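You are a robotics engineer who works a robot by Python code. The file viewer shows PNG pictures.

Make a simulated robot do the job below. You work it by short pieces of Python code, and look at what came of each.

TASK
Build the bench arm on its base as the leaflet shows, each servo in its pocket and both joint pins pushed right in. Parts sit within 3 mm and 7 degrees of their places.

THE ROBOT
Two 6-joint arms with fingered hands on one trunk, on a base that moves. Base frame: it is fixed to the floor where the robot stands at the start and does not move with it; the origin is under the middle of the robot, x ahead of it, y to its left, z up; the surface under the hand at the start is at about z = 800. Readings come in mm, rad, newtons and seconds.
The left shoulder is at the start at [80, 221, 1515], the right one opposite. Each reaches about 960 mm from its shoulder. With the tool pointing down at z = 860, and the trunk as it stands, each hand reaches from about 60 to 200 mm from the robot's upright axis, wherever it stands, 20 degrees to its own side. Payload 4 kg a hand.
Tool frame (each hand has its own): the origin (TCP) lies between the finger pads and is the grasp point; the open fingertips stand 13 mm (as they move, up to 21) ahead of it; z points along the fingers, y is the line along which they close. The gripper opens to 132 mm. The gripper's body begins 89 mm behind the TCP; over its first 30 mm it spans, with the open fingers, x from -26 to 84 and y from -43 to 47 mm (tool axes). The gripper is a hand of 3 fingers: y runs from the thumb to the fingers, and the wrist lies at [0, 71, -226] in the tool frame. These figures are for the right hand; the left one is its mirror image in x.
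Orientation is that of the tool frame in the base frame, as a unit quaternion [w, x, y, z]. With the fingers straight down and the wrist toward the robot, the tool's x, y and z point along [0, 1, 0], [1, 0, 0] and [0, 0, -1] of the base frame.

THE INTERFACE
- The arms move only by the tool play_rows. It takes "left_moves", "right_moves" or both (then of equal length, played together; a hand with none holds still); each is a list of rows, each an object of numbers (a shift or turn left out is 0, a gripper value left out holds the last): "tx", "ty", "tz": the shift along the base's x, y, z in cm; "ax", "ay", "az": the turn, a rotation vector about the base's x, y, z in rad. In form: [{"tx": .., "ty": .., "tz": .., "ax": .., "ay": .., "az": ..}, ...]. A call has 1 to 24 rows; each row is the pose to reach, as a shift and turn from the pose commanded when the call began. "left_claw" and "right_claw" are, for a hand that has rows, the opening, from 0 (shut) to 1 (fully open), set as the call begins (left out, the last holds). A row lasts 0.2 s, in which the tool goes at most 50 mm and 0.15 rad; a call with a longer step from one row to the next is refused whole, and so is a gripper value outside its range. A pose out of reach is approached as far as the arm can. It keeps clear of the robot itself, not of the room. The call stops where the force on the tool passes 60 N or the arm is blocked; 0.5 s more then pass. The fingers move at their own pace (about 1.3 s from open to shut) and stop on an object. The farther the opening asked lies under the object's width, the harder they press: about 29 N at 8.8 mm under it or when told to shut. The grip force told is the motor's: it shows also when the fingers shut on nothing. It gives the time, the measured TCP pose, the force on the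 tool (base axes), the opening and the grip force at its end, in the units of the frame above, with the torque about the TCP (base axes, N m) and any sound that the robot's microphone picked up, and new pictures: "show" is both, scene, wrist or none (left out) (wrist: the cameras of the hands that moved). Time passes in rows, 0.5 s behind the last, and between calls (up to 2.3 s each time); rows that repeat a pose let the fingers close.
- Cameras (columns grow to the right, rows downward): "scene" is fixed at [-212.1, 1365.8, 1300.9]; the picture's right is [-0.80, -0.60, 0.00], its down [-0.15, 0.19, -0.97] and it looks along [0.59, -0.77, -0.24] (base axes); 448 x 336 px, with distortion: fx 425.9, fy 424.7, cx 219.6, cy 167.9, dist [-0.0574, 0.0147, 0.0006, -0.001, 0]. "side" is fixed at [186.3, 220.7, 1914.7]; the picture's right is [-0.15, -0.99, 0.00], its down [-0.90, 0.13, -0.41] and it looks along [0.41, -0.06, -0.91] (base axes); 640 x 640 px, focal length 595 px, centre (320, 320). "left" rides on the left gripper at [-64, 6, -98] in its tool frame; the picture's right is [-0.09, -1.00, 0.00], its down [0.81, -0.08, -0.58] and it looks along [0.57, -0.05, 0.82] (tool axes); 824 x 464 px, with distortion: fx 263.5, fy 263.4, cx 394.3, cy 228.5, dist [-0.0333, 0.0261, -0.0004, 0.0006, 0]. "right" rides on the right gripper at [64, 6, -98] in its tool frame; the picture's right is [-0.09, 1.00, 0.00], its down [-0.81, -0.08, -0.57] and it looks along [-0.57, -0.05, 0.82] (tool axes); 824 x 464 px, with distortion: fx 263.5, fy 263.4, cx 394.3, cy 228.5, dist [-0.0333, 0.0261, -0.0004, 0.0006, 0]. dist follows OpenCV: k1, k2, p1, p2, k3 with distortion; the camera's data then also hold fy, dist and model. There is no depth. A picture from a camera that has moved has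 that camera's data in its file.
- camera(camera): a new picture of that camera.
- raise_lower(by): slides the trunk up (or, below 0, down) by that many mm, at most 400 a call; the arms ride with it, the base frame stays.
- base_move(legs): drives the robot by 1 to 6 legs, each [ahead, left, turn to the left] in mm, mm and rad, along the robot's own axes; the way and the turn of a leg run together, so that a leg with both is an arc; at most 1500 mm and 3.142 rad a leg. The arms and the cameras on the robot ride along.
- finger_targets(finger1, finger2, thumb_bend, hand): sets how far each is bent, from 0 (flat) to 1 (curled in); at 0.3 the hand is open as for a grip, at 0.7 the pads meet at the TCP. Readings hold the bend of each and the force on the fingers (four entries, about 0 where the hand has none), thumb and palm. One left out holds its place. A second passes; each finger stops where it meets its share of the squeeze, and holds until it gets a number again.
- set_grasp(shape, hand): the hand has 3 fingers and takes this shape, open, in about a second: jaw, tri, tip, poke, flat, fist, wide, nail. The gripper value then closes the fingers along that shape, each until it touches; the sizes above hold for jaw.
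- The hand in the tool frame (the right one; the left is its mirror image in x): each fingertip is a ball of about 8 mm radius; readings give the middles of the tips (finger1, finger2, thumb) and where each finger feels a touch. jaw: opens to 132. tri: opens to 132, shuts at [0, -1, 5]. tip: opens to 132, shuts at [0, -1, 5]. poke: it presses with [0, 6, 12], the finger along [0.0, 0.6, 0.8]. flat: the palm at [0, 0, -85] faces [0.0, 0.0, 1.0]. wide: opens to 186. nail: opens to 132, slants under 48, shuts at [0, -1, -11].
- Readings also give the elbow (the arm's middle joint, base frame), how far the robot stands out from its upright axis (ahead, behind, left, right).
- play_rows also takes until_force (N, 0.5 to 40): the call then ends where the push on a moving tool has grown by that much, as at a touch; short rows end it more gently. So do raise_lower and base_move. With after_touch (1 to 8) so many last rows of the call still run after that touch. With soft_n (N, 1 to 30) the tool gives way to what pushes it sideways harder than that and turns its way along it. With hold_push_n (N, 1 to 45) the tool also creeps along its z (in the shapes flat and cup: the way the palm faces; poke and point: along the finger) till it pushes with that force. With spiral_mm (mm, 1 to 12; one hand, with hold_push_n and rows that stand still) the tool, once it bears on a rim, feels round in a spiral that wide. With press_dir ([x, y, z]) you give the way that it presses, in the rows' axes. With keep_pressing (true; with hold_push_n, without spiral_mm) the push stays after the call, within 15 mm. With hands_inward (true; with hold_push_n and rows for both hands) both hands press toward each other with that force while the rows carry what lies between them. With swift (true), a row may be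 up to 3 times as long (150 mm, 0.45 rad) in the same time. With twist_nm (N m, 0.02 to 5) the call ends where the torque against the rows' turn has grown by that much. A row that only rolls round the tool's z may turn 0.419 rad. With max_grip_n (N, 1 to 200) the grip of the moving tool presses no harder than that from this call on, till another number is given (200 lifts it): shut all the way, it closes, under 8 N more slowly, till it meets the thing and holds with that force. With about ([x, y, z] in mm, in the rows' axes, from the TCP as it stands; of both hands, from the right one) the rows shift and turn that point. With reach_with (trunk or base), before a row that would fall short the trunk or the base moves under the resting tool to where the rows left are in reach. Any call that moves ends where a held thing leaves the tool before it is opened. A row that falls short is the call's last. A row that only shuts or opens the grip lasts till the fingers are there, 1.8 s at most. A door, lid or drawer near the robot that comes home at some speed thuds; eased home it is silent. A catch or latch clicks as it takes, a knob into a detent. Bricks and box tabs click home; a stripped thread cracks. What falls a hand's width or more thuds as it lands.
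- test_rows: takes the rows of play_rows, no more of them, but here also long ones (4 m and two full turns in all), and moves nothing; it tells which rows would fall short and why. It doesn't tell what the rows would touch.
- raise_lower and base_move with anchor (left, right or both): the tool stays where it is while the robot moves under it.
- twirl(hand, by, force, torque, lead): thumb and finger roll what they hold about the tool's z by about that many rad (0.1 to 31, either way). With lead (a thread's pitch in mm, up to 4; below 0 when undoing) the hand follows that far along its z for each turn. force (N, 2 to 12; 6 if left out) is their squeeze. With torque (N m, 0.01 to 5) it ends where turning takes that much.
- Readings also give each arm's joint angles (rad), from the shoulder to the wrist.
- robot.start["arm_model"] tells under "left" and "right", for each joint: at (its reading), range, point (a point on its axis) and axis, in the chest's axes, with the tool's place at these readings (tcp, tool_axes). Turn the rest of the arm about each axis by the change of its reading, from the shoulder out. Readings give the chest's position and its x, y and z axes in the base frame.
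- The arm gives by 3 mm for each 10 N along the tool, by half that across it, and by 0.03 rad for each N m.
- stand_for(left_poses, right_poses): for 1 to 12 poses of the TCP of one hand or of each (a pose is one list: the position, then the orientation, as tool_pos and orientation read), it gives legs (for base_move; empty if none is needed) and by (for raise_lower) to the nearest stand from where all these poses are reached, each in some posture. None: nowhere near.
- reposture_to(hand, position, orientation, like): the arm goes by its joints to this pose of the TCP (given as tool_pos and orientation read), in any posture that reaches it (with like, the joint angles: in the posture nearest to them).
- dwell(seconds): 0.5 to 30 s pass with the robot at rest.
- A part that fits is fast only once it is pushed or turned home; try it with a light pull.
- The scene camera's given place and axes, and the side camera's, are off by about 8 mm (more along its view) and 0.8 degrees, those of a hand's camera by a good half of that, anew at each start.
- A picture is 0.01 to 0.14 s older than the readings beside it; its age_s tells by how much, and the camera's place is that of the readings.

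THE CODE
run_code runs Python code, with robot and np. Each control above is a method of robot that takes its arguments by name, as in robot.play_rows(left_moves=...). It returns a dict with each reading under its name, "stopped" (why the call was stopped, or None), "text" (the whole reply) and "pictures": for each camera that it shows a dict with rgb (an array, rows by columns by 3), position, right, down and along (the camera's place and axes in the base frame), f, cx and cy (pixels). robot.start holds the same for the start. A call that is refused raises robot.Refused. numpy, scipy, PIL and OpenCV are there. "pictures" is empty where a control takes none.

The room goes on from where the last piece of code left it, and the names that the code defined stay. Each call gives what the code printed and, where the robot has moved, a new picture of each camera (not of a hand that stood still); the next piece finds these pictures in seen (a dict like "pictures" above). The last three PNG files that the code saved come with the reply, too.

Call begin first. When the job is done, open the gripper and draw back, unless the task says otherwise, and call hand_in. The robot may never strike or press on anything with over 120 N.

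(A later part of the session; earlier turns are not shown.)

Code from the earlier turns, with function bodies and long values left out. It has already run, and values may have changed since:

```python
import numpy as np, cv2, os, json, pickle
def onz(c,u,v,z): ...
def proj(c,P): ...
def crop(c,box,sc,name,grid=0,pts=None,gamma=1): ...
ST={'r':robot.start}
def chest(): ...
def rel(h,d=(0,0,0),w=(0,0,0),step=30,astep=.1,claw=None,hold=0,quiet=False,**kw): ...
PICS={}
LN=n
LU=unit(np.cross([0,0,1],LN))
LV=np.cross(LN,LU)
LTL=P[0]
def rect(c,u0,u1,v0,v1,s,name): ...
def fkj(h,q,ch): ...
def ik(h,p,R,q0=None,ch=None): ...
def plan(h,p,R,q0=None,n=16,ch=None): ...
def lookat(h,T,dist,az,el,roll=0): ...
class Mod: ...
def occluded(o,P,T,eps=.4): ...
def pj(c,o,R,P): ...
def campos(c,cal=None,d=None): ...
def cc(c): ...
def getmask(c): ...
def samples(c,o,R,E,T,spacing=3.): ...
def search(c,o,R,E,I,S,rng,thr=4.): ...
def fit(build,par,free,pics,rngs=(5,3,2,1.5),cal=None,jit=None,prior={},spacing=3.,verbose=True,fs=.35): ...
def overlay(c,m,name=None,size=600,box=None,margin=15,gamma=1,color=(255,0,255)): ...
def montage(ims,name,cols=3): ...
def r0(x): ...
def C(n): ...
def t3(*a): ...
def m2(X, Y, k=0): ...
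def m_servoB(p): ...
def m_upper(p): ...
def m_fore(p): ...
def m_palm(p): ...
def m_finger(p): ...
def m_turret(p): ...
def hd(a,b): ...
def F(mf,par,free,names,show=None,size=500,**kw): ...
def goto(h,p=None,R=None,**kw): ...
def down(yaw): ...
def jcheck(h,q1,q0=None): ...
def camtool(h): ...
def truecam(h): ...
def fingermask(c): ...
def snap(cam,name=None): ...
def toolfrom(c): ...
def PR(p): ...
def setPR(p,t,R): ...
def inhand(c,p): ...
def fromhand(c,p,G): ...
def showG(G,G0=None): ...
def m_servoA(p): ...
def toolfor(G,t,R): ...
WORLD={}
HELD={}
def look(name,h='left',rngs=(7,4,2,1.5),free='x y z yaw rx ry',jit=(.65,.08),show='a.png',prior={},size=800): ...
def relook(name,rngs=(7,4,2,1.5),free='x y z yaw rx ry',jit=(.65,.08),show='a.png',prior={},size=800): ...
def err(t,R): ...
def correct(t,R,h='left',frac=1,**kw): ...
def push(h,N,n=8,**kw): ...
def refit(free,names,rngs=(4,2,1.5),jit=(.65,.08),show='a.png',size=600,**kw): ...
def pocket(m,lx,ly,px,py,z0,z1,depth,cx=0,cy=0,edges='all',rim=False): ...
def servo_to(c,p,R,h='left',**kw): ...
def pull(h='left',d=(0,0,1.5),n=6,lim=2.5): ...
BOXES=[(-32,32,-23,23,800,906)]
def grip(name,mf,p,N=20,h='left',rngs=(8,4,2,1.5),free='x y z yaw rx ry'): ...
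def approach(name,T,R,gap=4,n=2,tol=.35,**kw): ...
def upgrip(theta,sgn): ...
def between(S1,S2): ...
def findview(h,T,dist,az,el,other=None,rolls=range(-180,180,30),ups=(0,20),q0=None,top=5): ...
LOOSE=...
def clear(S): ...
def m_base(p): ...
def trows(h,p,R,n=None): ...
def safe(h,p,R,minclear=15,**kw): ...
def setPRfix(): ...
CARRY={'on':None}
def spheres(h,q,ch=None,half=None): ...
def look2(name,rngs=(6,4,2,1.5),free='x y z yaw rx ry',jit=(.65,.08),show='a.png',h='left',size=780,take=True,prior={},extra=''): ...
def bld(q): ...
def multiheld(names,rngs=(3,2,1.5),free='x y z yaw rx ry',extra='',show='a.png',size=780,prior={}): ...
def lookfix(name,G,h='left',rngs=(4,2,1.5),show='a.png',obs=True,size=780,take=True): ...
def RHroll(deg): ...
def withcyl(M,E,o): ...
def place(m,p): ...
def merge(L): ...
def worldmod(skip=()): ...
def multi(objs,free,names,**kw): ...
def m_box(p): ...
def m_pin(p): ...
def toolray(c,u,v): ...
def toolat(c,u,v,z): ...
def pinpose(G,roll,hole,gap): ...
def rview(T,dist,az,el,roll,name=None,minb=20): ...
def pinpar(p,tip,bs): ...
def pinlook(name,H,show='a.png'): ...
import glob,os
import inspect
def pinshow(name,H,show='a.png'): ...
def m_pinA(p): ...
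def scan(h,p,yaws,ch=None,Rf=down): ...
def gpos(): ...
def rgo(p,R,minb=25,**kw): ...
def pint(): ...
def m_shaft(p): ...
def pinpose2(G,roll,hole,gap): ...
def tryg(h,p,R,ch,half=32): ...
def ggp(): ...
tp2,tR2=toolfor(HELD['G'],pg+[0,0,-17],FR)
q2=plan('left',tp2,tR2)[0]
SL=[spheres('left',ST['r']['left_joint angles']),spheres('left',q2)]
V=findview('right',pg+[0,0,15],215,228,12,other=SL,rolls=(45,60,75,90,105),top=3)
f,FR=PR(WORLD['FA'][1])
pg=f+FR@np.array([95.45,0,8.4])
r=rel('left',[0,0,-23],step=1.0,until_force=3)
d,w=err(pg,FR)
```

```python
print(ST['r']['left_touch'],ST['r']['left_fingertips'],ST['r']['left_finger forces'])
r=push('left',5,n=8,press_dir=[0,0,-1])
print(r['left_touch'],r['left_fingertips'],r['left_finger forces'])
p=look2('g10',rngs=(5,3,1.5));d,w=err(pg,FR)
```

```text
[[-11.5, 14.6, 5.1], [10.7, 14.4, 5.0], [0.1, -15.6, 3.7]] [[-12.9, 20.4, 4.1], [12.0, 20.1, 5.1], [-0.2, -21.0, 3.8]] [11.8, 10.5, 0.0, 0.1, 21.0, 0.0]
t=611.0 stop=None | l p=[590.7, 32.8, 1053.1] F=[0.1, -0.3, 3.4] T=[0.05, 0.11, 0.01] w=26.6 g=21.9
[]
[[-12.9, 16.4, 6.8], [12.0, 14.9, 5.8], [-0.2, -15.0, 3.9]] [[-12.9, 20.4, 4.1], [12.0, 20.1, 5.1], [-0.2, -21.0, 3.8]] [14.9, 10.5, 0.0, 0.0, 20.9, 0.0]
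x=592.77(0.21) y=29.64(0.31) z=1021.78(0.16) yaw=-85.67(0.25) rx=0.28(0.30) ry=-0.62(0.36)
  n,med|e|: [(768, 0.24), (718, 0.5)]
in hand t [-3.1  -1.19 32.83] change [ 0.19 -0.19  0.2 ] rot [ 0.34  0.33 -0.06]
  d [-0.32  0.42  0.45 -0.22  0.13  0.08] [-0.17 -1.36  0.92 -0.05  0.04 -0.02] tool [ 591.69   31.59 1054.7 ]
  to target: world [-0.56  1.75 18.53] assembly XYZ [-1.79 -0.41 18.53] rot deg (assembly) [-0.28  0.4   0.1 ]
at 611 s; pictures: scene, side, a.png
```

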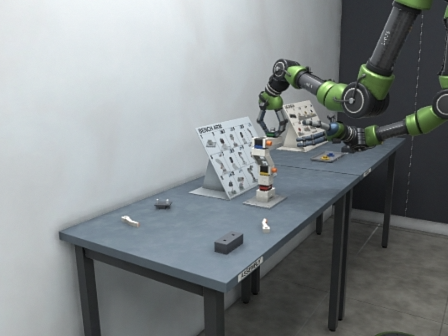

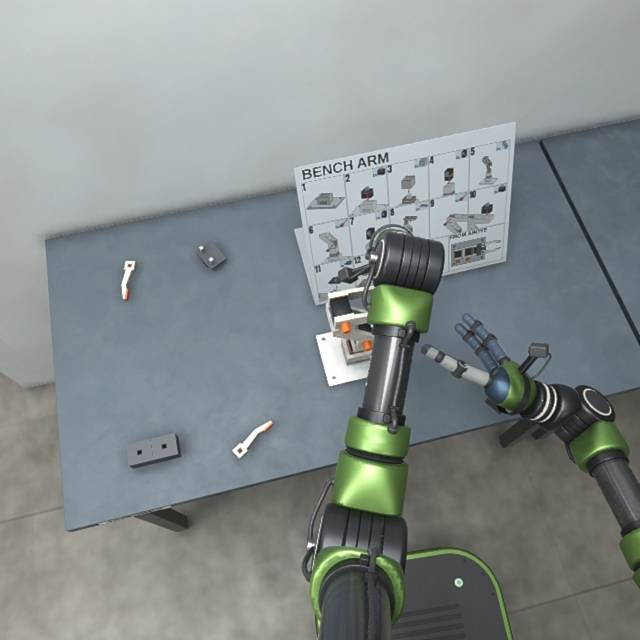

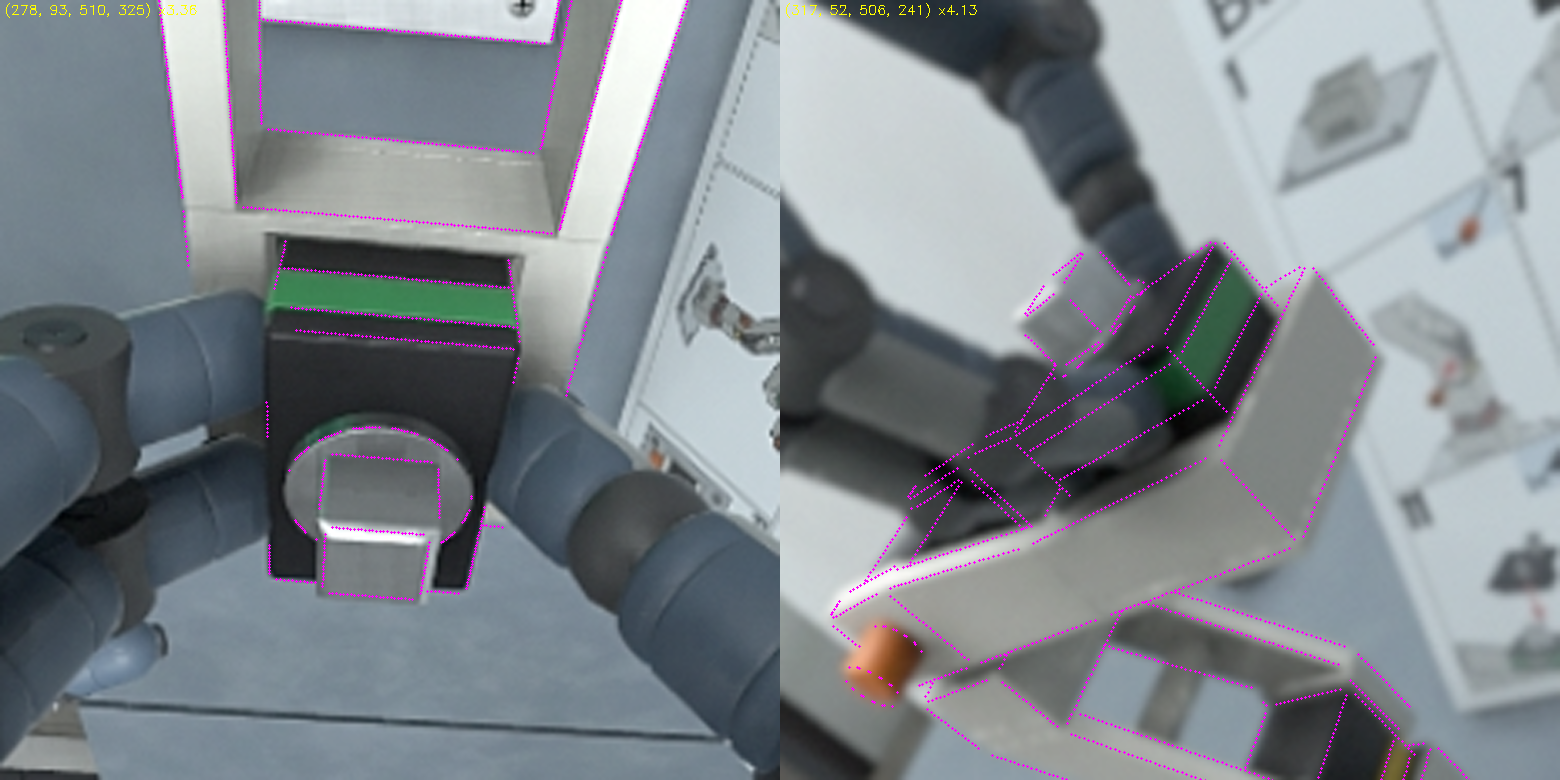

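```python
r=rel('left',[0,0,1.5],hold=2)
r=rel('left',[0,0,1],claw=.3,hold=3);print(r.get('heard'))
CARRY['on']=None
WORLD['GR']=(m_servoA,dict(HELD['p']))
rel('left',[0,0,45],step=6,hold=1)
snap('left','g11');snap('right','g11o')
refit({'GR':'x y z yaw rx ry','FA':'x y z yaw ry'},['g11','g11o'],rngs=(5,3,2,1.5),size=750,prior={'FA.x':1,'FA.y':1,'FA.z':1})
t,R=PR(WORLD['GR'][1]);f,FR=PR(WORLD['FA'][1]);print('green in forearm',FR.T@(t-f))
```

```text
t=611.7 stop=None | l p=[592.4, 33.6, 1054.3] F=[0.4, -0.9, 3.0] T=[0.05, 0.06, -0.05] w=26.5 g=22.7
t=613.7 stop=None | l p=[592.4, 32.3, 1054.3] F=[1.0, -0.6, 3.9] T=[0.04, 0.08, -0.01] w=40.4 g=0.0
None
t=615.9 stop=None | l p=[593.1, 31.6, 1097.9] F=[-0.4, 0.5, 0.4] T=[0.01, -0.01, 0.01] w=39.9 g=0.1
GR.x=592.15(0.28) GR.y=31.71(0.28) GR.z=1020.56(0.20) GR.yaw=-85.81(0.30) GR.rx=-0.42(0.38) GR.ry=0.29(0.32) FA.x=584.90(0.13) FA.y=126.41(0.15) FA.z=1031.68(0.23) FA.yaw=-85.56(0.10) FA.ry=0.40(0.13)
  n,med|e|: [(696, 0.2), (810, 0.39)]
green in forearm [ 95.05  -0.1  -10.45]
at 616 s; pictures: scene, left, side, a.png
```

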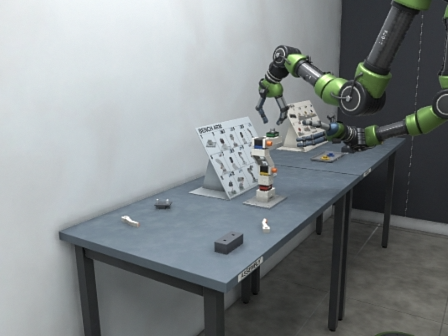

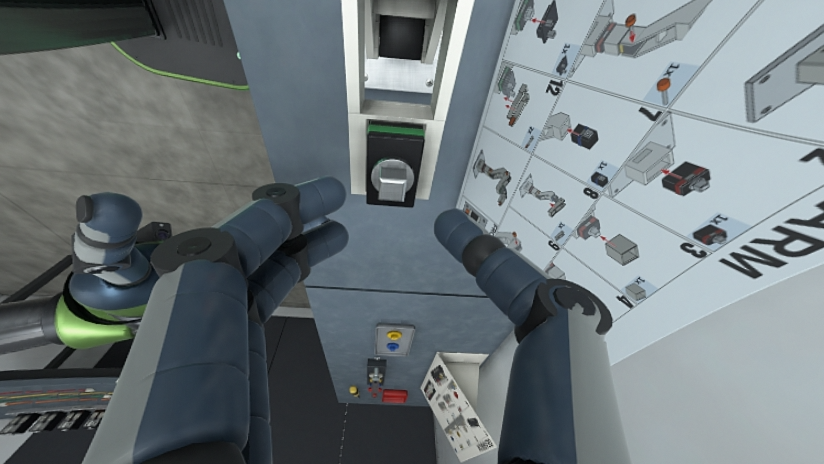

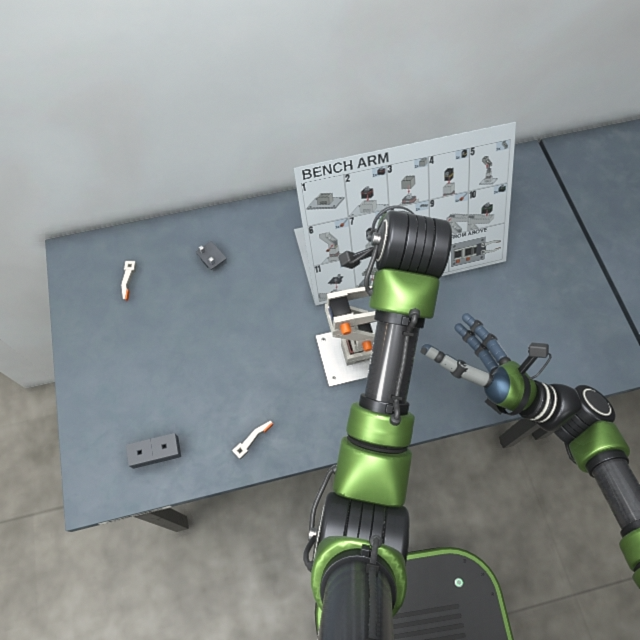

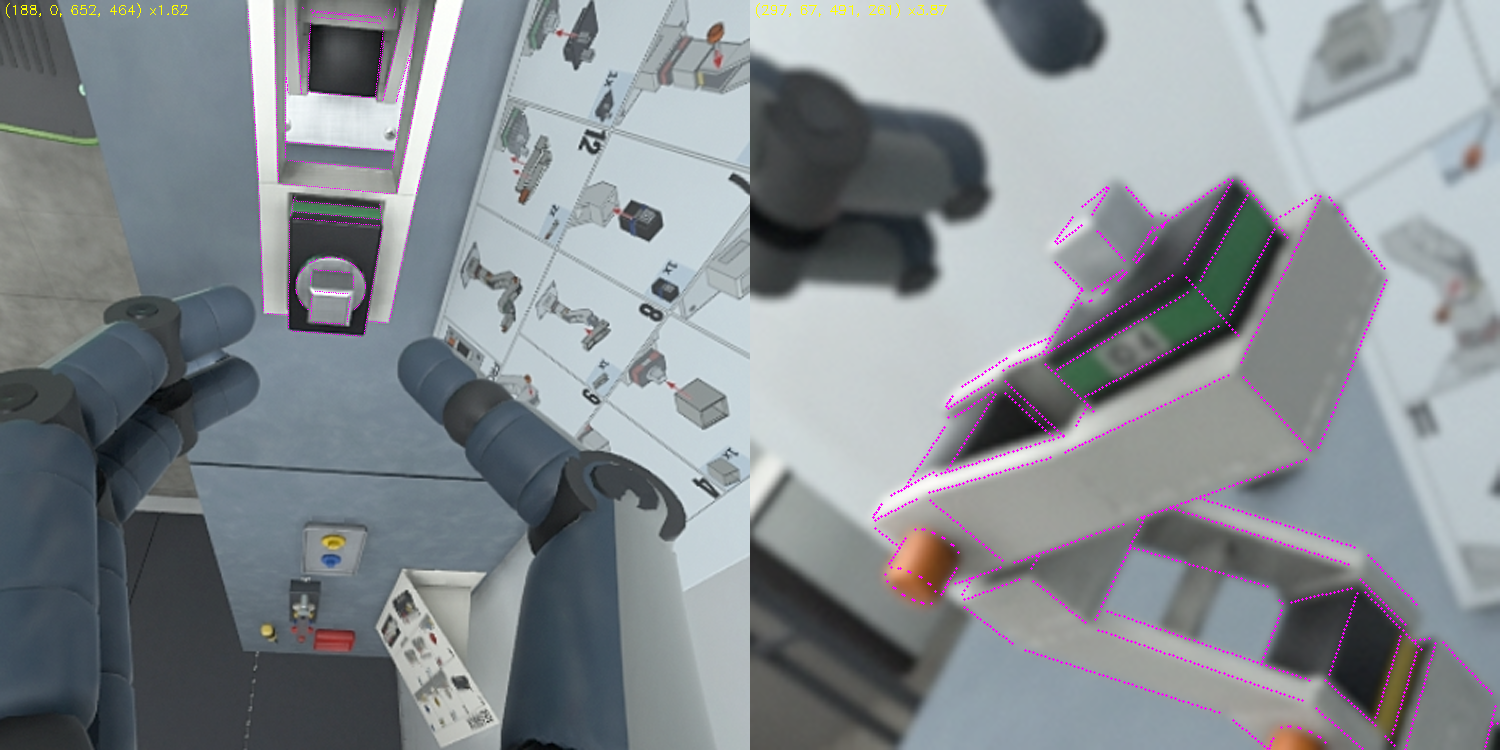

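```python
r=rel('left',claw=0,hold=4,max_grip_n=8);print(r['left_fingertips'])
t,R=PR(WORLD['GR'][1]);top=t+R[:,2]*49.9;RP=down(184.5)
servo_to(PICS['g11'],top-RP@np.array([0,-1.5,20]),RP,step=4,hold=1,until_force=4)
r=rel('left',[0,0,-14],step=.8,until_force=5);print(r.get('heard'),r['left_touch'])
if not r.get('heard'): r=push('left',7,n=6)
r=rel('left',[0,0,35],step=5,hold=1)
snap('left','g12');snap('right','g12o')
refit({'GR':'x y z yaw rx ry','FA':'x y z yaw ry'},['g12','g12o'],rngs=(5,3,2,1.5),size=750,prior={'FA.x':1,'FA.y':1,'FA.z':1})
t,R=PR(WORLD['GR'][1]);f,FR=PR(WORLD['FA'][1]);print('green in forearm',FR.T@(t-f))
```

```text
t=618.5 stop=None | l p=[592.9, 31.8, 1097.4] F=[0.0, -0.6, -0.3] T=[-0.05, 0.02, -0.02] w=0.1 g=7.7
[[-12.3, 3.8, 4.5], [12.3, 4.0, 4.0], [0.3, -3.6, 2.7]]
t=619.9 stop=None | l p=[589.6, 31.9, 1089.4] F=[0.4, -0.2, 0.5] T=[0.0, -0.04, 0.02] w=0.1 g=8.4
t=623.2 stop=stopped in row 14 (left hand): the force on the tool changed by as much as was asked; the commanded pose now lies on the row's line, as far along as the tool got | l p=[591.8, 32.3, 1082.0] F=[-0.9, -0.7, 0.5] T=[-0.01, -0.02, 0.03] w=0.1 g=7.9
Traceback (most recent call last):
  File "code153", line 4, in <module>
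    r=rel('left',[0,0,-14],step=.8,until_force=5);print(r.get('heard'),r['left_touch'])
                                                                       ~^^^^^^^^^^^^^^
KeyError: 'left_touch'
at 623 s; pictures: scene, left, side
```

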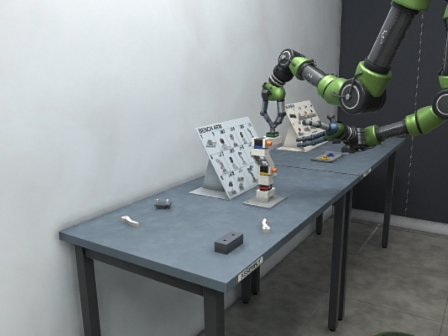

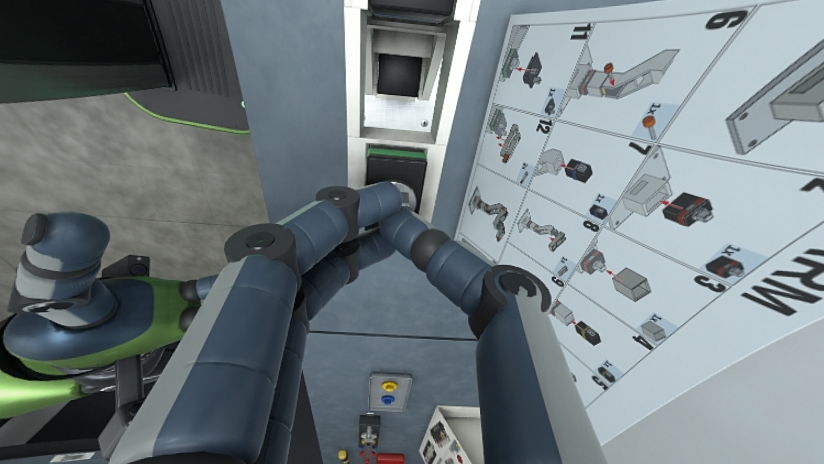

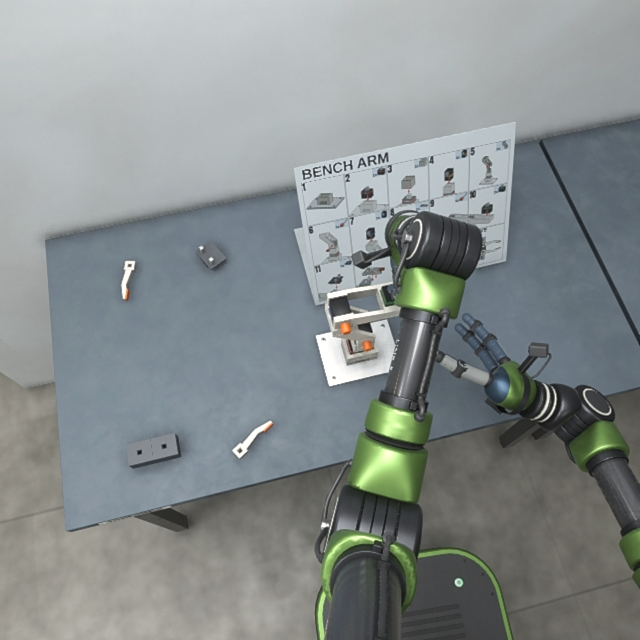

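```python
r=push('left',7,n=8)
print(r.get('heard'),r.get('left_touch'))
snap('right','g12p')
r=rel('left',[0,0,35],step=5,hold=1)
snap('left','g12');snap('right','g12o')
refit({'GR':'x y z yaw rx ry','FA':'x y z yaw ry'},['g12','g12o'],rngs=(5,3,2,1.5),size=750,prior={'FA.x':1,'FA.y':1,'FA.z':1})
t,R=PR(WORLD['GR'][1]);f,FR=PR(WORLD['FA'][1]);print('green in forearm',FR.T@(t-f))
```

```text
t=625.0 stop=None | l p=[590.9, 31.3, 1082.6] F=[0.0, -1.1, 7.2] T=[-0.03, 0.02, 0.01] w=0.1 g=8.3
[]
None [None, None, [-0.4, -2.1, 8.3]]
t=626.9 stop=None | l p=[590.9, 32.1, 1113.1] F=[0.1, -0.2, 0.1] T=[0.01, 0.04, -0.05] w=0.1 g=8.5
GR.x=591.68(0.34) GR.y=31.57(0.26) GR.z=1020.57(0.21) GR.yaw=-85.23(0.42) GR.rx=-0.80(0.46) GR.ry=0.03(0.35) FA.x=584.83(0.14) FA.y=126.60(0.10) FA.z=1031.75(0.25) FA.yaw=-85.64(0.10) FA.ry=0.42(0.14)
  n,med|e|: [(806, 0.25), (810, 0.37)]
green in forearm [ 95.35  -0.39 -10.48]
at 627 s; pictures: scene, left, side, a.png
```

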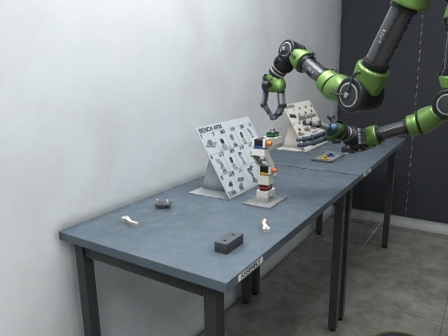

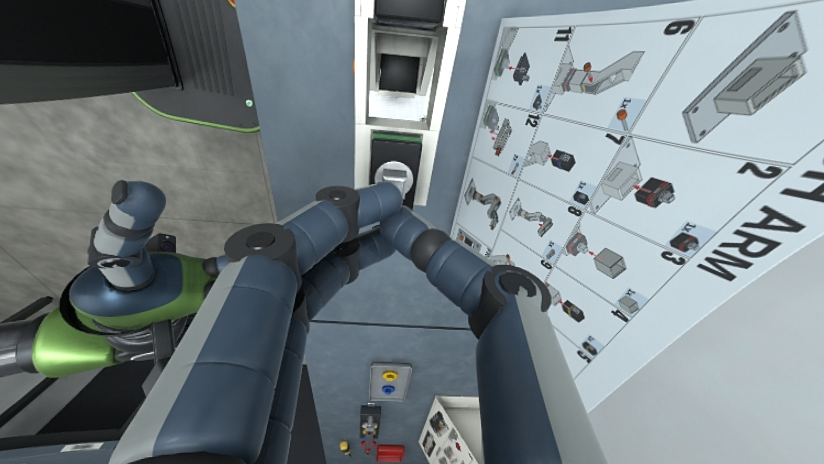

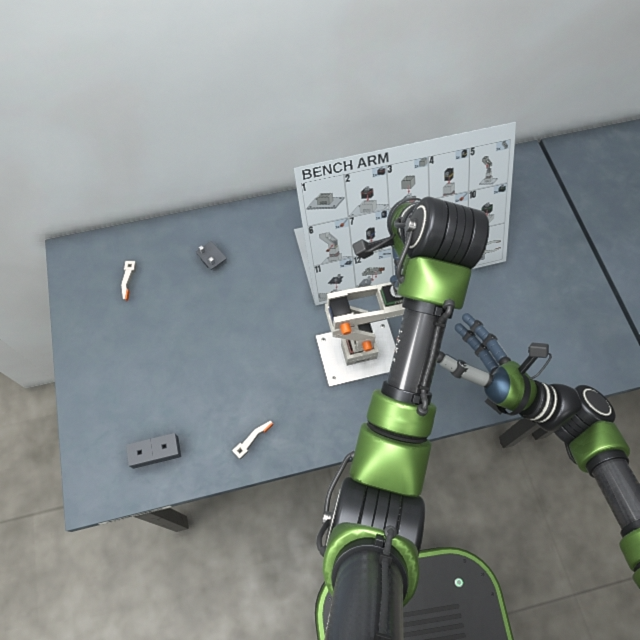

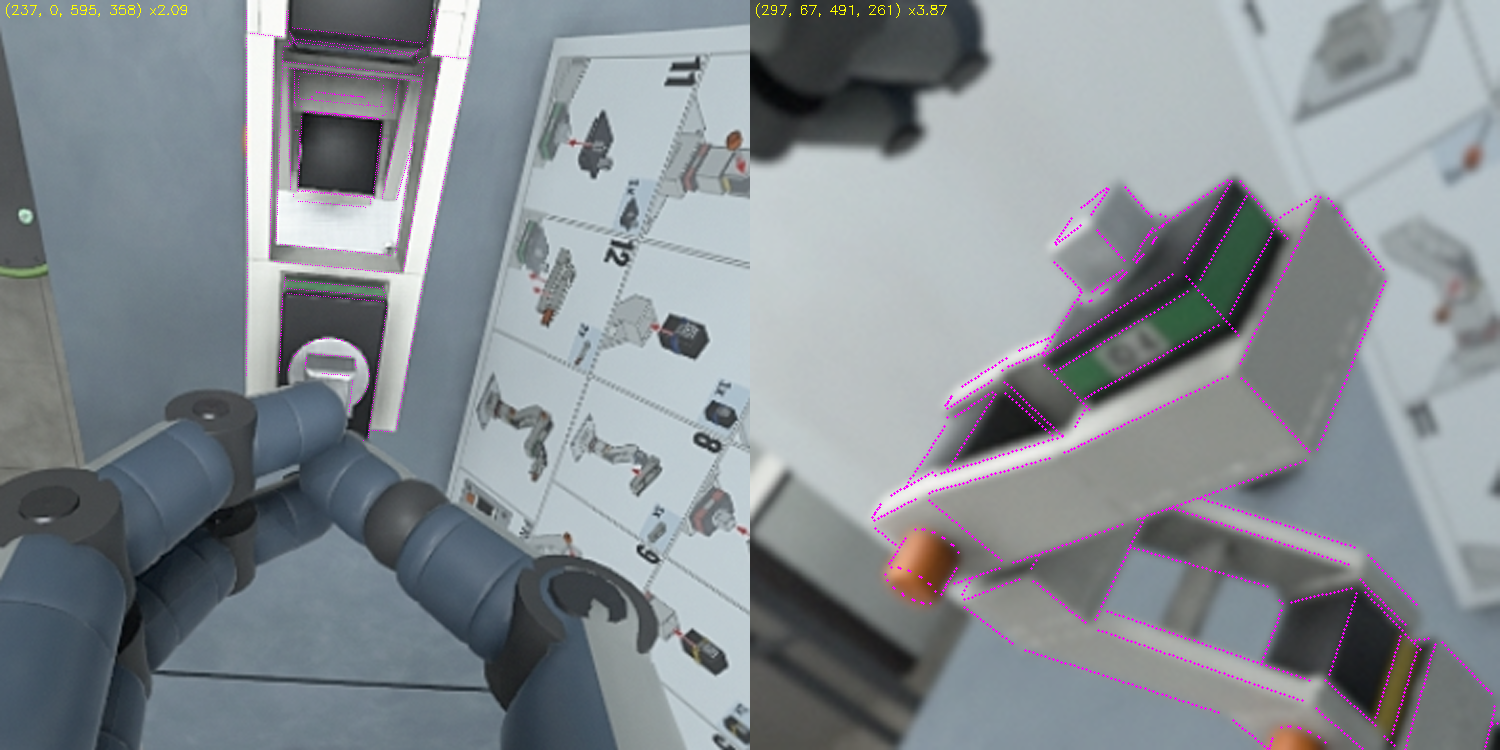

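```python
BOXES.append((27,74,-16,16,1040,1057));BOXES.append((42,59,-8,8,1055,1071))
ims=[]
for n in ['s10','s11','s7','s8','f4','b0']:
    c=C(n);uv=proj(c,[[851,352,815]])[0];D=np.linalg.norm(c['position']-np.array([851,352,815]));print(n,uv,c['position'],round(D))
    w=int(263*110/D)//2*2;ims.append(crop(c,(uv[0]-w/2,uv[1]-w/2,uv[0]+w/2,uv[1]+w/2),520/w,None,grid=10 if w<100 else 20,gamma=.7))
montage(ims,'a.png')
```

```text
s10 [387.75 243.96] [744.09 338.06 988.7 ] 204
s11 [391.85 256.61] [ 836.81  349.29 1009.81] 195
s7 [494.14  63.05] [ 676.09  379.8  1036.32] 283
s8 [453.96 133.43] [555.24 348.16 992.07] 345
f4 [555.82 191.49] [ 528.86  387.57 1195.02] 499
b0 [792.13 217.7 ] [531.83 430.93 996.62] 376
at 627 s; pictures: a.png
```

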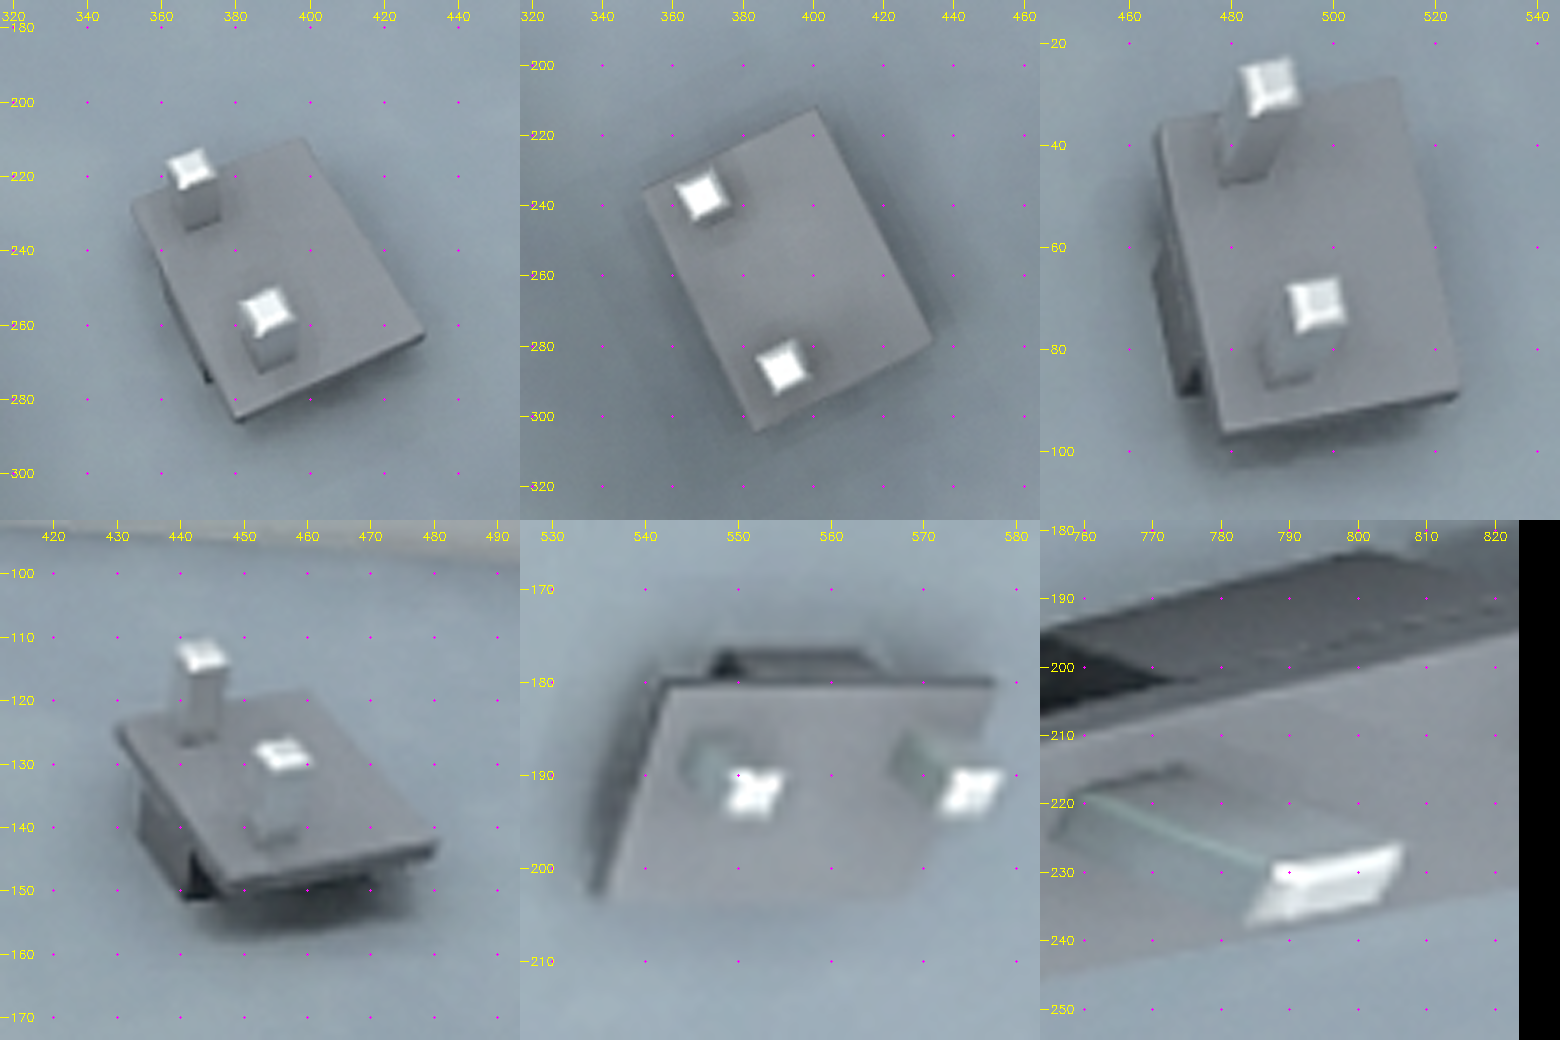

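```python
def m_palm(p):
    m=Mod().box(-p['L']/2,p['L']/2,-p['W']/2,p['W']/2,p['z0'],p['z1'])
    m.cbox(p['bx'],p['by'],0,p['z0'],edges='bv',cx=p['hx'])
    for s in(1,-1): m.cbox(p['s'],p['s'],p['z1'],p['z2'],cx=p['pgx'],cy=s*p['pgy'])
    return m
PA=dict(x=851.4,y=352.4,z=801.,yaw=120.,rx=0,ry=0,L=41,W=55.5,z0=11,z1=14,bx=30,by=30,hx=0,s=8,z2=31,pgx=10,pgy=18.4)
N=['s10','s11','s7','s8','f4','b0']
PA=F(m_palm,PA,'x y yaw',N[:4],rngs=(5,3),jit=(.65,.08))
ims=[];PA=F(m_palm,PA,'x y yaw L W z0 z1 bx by s z2 pgx pgy',N,ims,size=520,rngs=(4,3,2,1.5),jit=(.65,.08),spacing=2)
montage(ims,'a.png')
print([k for k in PICS if k[0] in 'lL'])
```

```text
x=851.44(0.44) y=351.29(0.39) yaw=121.03(0.31)
  n,med|e|: [(158, 0.52), (126, 0.33), (145, 0.48), (107, 0.46)]
x=850.20(0.50) y=351.58(0.33) yaw=121.12(0.12) L=41.25(0.15) W=54.95(0.22) z0=16.15(0.48) z1=16.15(0.48) bx=23.09(1.05) by=23.19(1.24) s=6.79(0.12) z2=33.28(0.47) pgx=9.33(0.11) pgy=17.93(0.09)
  n,med|e|: [(269, 0.2), (312, 0.11), (235, 0.17), (167, 0.27), (116, 0.23), (281, 0.19)]
['leaf0', 'leaf1', 'leaf2', 'leaf3', 'leaf4', 'leaf5', 'leaf6', 'leaf7', 'leaf8']
at 627 s; pictures: a.png
```

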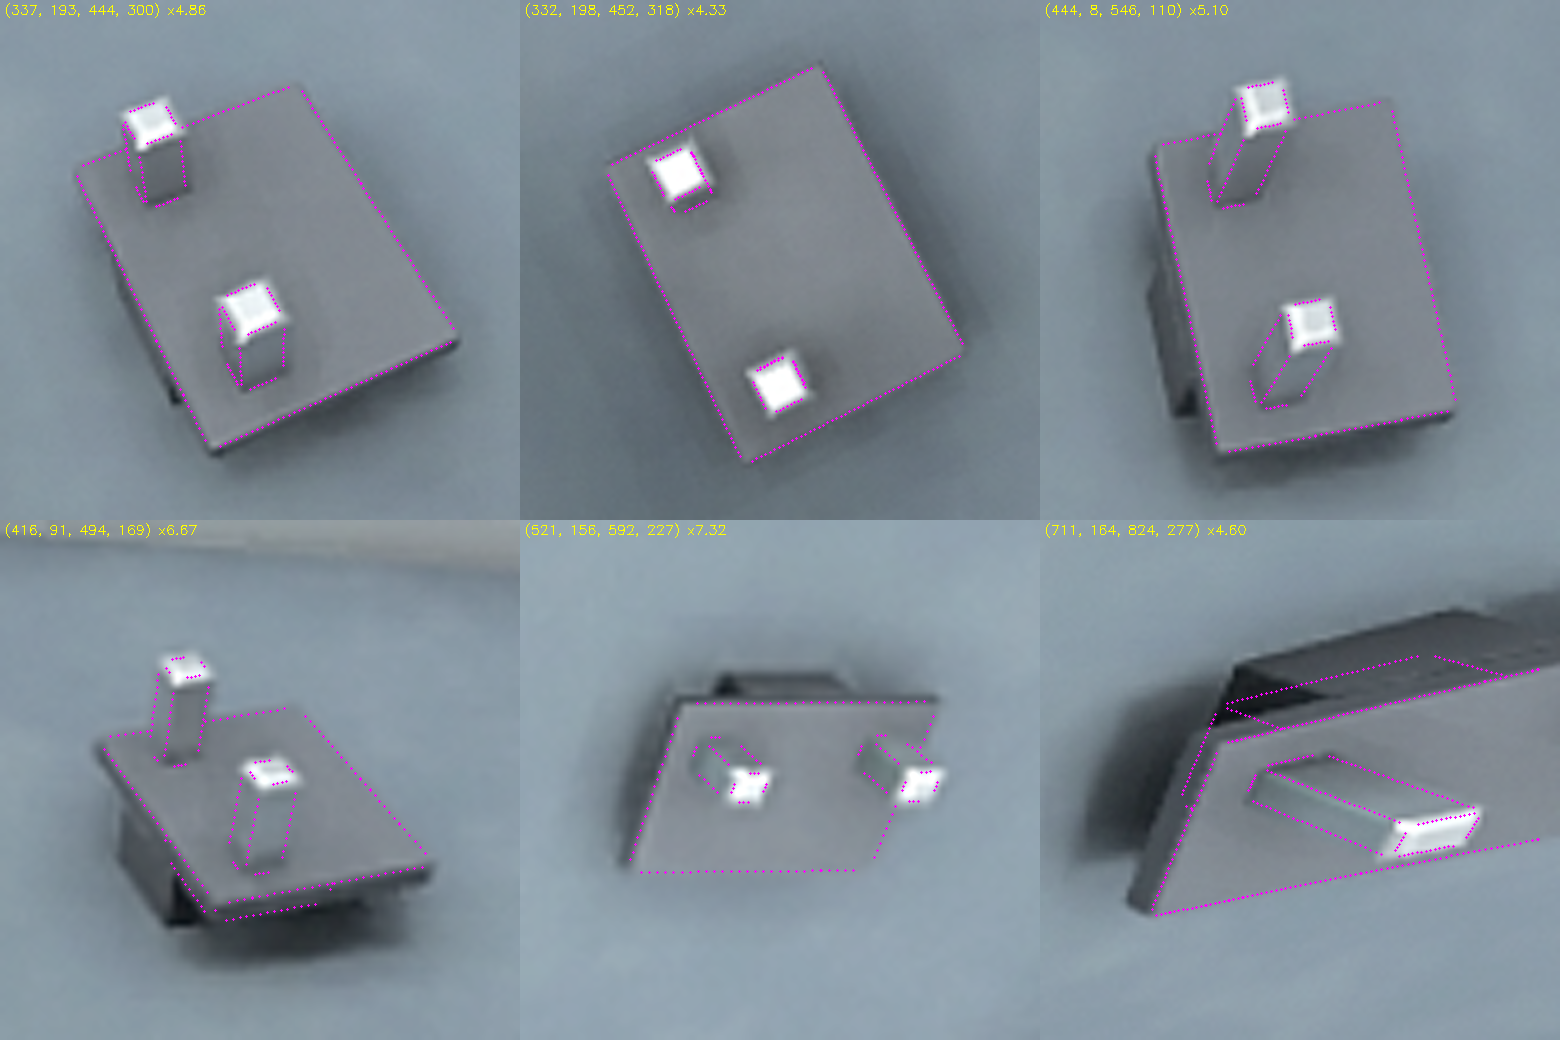

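```python
t,R=PR(PA)
for n,u,v in(('s8',440.5,151.5),('s8',433.5,140.5),('f4',548.3,176.8),('f4',563,176.8),('b0',801,183.5),('b0',753,195.5),('s7',469.5,89.5),('s7',464.5,66),('s10',372.5,275.5)):
    print(n,R.T@(onz(C(n),u,v,801)-t))
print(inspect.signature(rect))
for n in range(9):
    c=C('leaf%d'%n);x=c['position']-LTL;print(n,round(x@LU),round(-x@LV),round(x@LN))
print(sorted(glob.glob('*.png')))
```

```text
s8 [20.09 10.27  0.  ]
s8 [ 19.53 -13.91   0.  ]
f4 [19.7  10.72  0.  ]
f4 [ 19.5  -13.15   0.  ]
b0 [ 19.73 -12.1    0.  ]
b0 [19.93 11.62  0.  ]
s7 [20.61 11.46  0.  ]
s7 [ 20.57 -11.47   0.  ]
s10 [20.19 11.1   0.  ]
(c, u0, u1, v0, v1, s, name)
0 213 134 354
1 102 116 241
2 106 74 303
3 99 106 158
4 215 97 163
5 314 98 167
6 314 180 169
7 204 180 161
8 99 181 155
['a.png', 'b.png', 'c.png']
at 627 s; pictures: none, as the robot has not moved
```

```python
rect(C('leaf8'),5,175,205,300,8,'a.png')
rect(C('leaf6'),255,420,200,300,8,'b.png')
rect(C('leaf7'),160,330,200,300,8,'c.png');pass
```

```text
at 627 s; pictures: a.png, b.png, c.png
```

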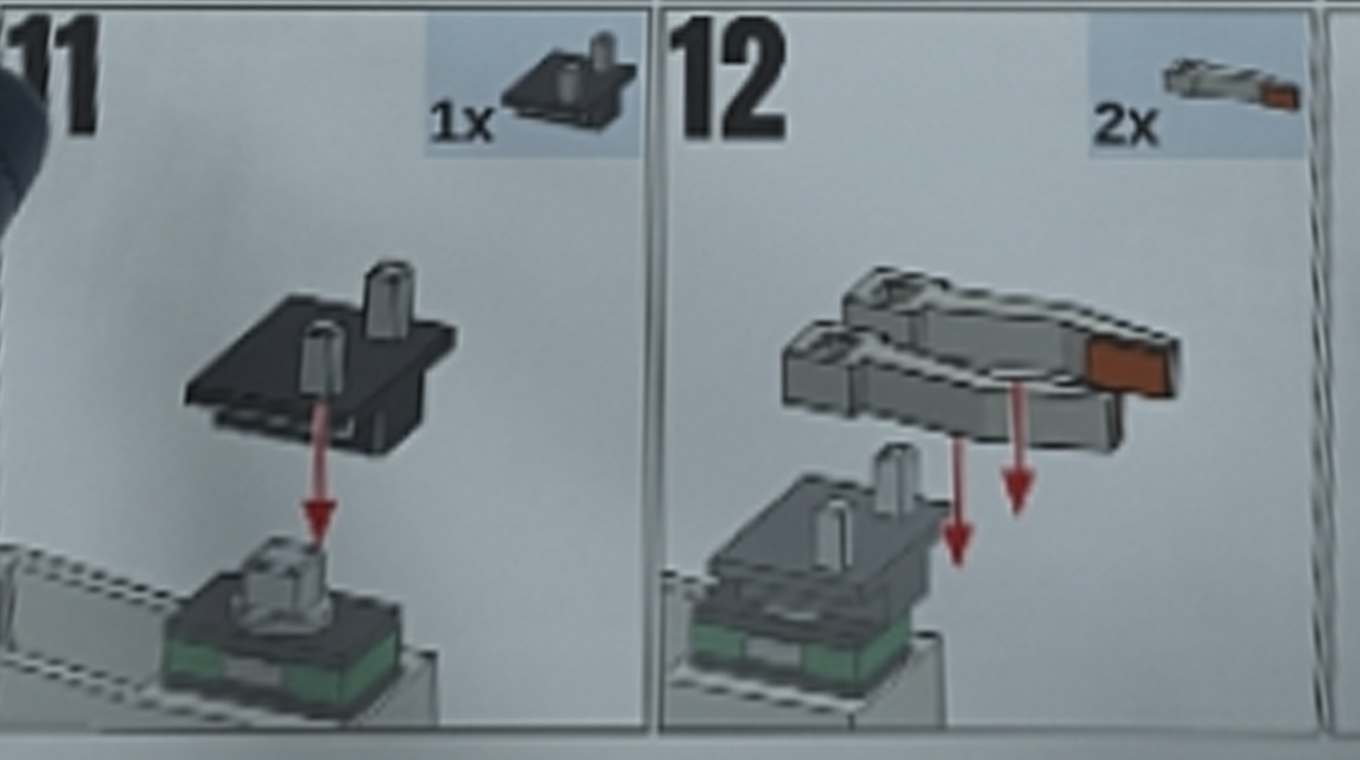

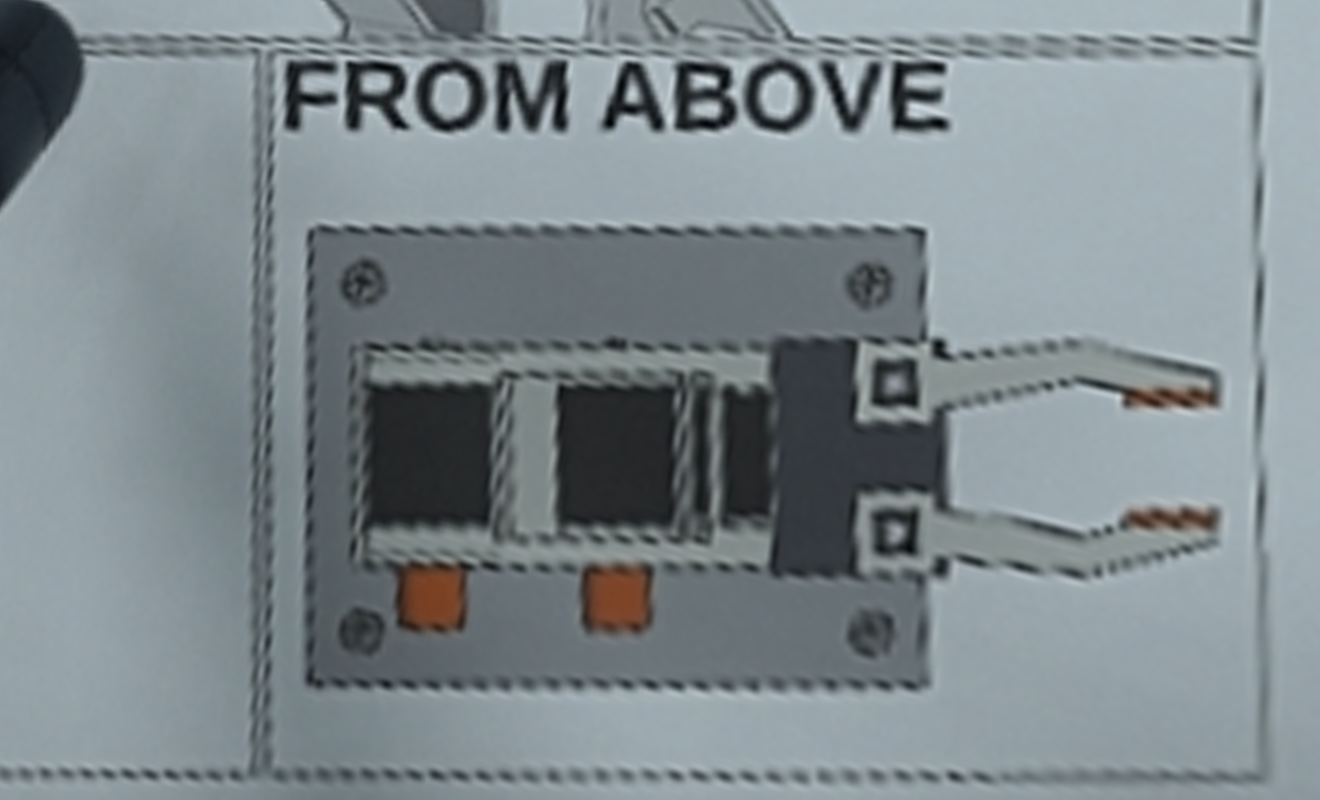

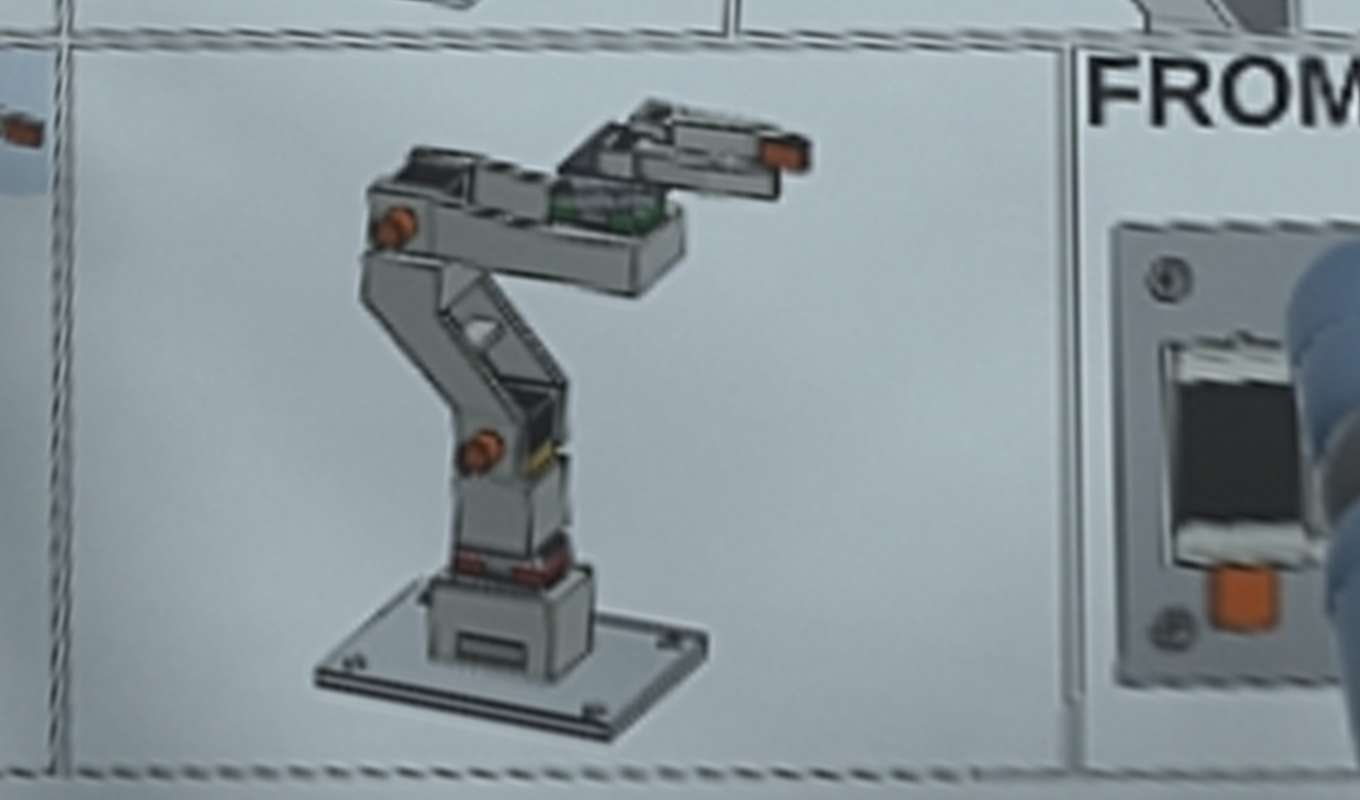

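```python
PA.update(z0=12,z1=16,bx=40,by=23.5,hx=0,s=7.5)
ims=[];PA=F(m_palm,PA,'x y yaw L W z0 z1 bx by s z2 pgx pgy',N,ims,size=520,rngs=(2,1.5),jit=(.65,.08),spacing=2,prior={'z0':.7})
montage(ims,'a.png')
cp,cR=chest();print(cp)
t,R=PR(WORLD['GR'][1]);top=t+R[:,2]*49.9;print(top)
gl=LOOSE.pop('PA')
for bx,by,bz in((200,60,1445),(250,60,1445),(250,100,1480),(200,130,1445)):
    ch=(np.array([bx,by,bz]),cR)
    print(bx,by,bz,'pick',tryg('left',[PA['x'],PA['y'],820],down(PA['yaw']+180),ch),'|',tryg('left',[PA['x'],PA['y'],900],down(PA['yaw']+180),ch))
for bx,by,bz in((-20,10,1545),(-20,130,1545),(-20,130,1580),(60,130,1580),(-20,60,1580)):
    ch=(np.array([bx,by,bz]),cR)
    print(bx,by,bz,'place',tryg('left',top+[0,-8,8],down(94.5),ch),'|',tryg('left',top+[0,-8,50],down(94.5),ch))
LOOSE['PA']=gl
```

```text
x=850.37(0.41) y=351.49(0.33) yaw=121.09(0.14) L=41.24(0.14) W=54.93(0.20) z0=12.08(0.18) z1=16.00(0.17) bx=41.95(0.29) by=23.75(0.34) s=6.78(0.12) z2=33.21(0.18) pgx=9.42(0.11) pgy=17.94(0.08)
  n,med|e|: [(233, 0.33), (184, 0.13), (209, 0.23), (141, 0.25), (121, 0.37), (261, 0.17)]
[ -16.2    7.2 1542.6]
[ 592.38   31.6  1070.47]
200 60 1445 pick [ 0.03  1.04  0.    0.2  -0.59 -1.37 -0.8 ] e=6.8 m=0.00 cl=-1 wall | [ 0.03  0.7   0.    0.81 -0.62 -1.85 -1.12] e=0.0 m=0.16 cl=49 wall
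250 60 1445 pick [ 0.03  0.56  0.    0.82 -0.6  -1.74 -1.04] e=0.0 m=0.27 cl=49 wall | [ 0.04  0.51  0.    1.14 -0.64 -1.96 -1.21] e=0.0 m=0.05 cl=49 wall
250 100 1480 pick [-0.04  0.64  0.    0.57 -0.56 -1.63 -0.89] e=0.0 m=0.37 cl=49 wall | [-0.04  0.52  0.    1.02 -0.6  -1.91 -1.08] e=0.0 m=0.10 cl=49 wall
200 130 1445 pick [-0.08  1.07  0.    0.2  -0.54 -1.38 -0.7 ] e=9.2 m=0.00 cl=-17 wall | [-0.08  0.71  0.    0.79 -0.58 -1.91 -1.02] e=0.0 m=0.10 cl=49 wall
-20 10 1545 place [-0.24  0.49  0.    1.4   0.66 -1.62  2.02] e=0.0 m=0.39 cl=46 tower | [-0.24  0.52  0.    1.48  0.66 -1.7   2.09] e=0.0 m=0.31 cl=84 tower
-20 130 1545 place [-0.44  0.61  0.    1.2   0.6  -1.44  2.13] e=0.0 m=0.57 cl=46 tower | [-0.43  0.63  0.    1.29  0.59 -1.53  2.19] e=0.0 m=0.48 cl=84 tower
-20 130 1580 place [-0.44  0.6   0.    1.12  0.61 -1.36  2.08] e=0.0 m=0.65 cl=46 tower | [-0.44  0.61  0.    1.22  0.6  -1.45  2.14] e=0.0 m=0.55 cl=84 tower
60 130 1580 place [-0.5   0.39  0.    1.46  0.57 -1.43  2.2 ] e=0.0 m=0.57 cl=46 tower | [-0.5   0.41  0.    1.55  0.57 -1.53  2.26] e=0.0 m=0.48 cl=84 tower
-20 60 1580 place [-0.32  0.51  0.    1.26  0.64 -1.47  2.02] e=0.0 m=0.54 cl=46 tower | [-0.32  0.53  0.    1.35  0.63 -1.56  2.08] e=0.0 m=0.45 cl=84 tower
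at 627 s; pictures: a.png
```

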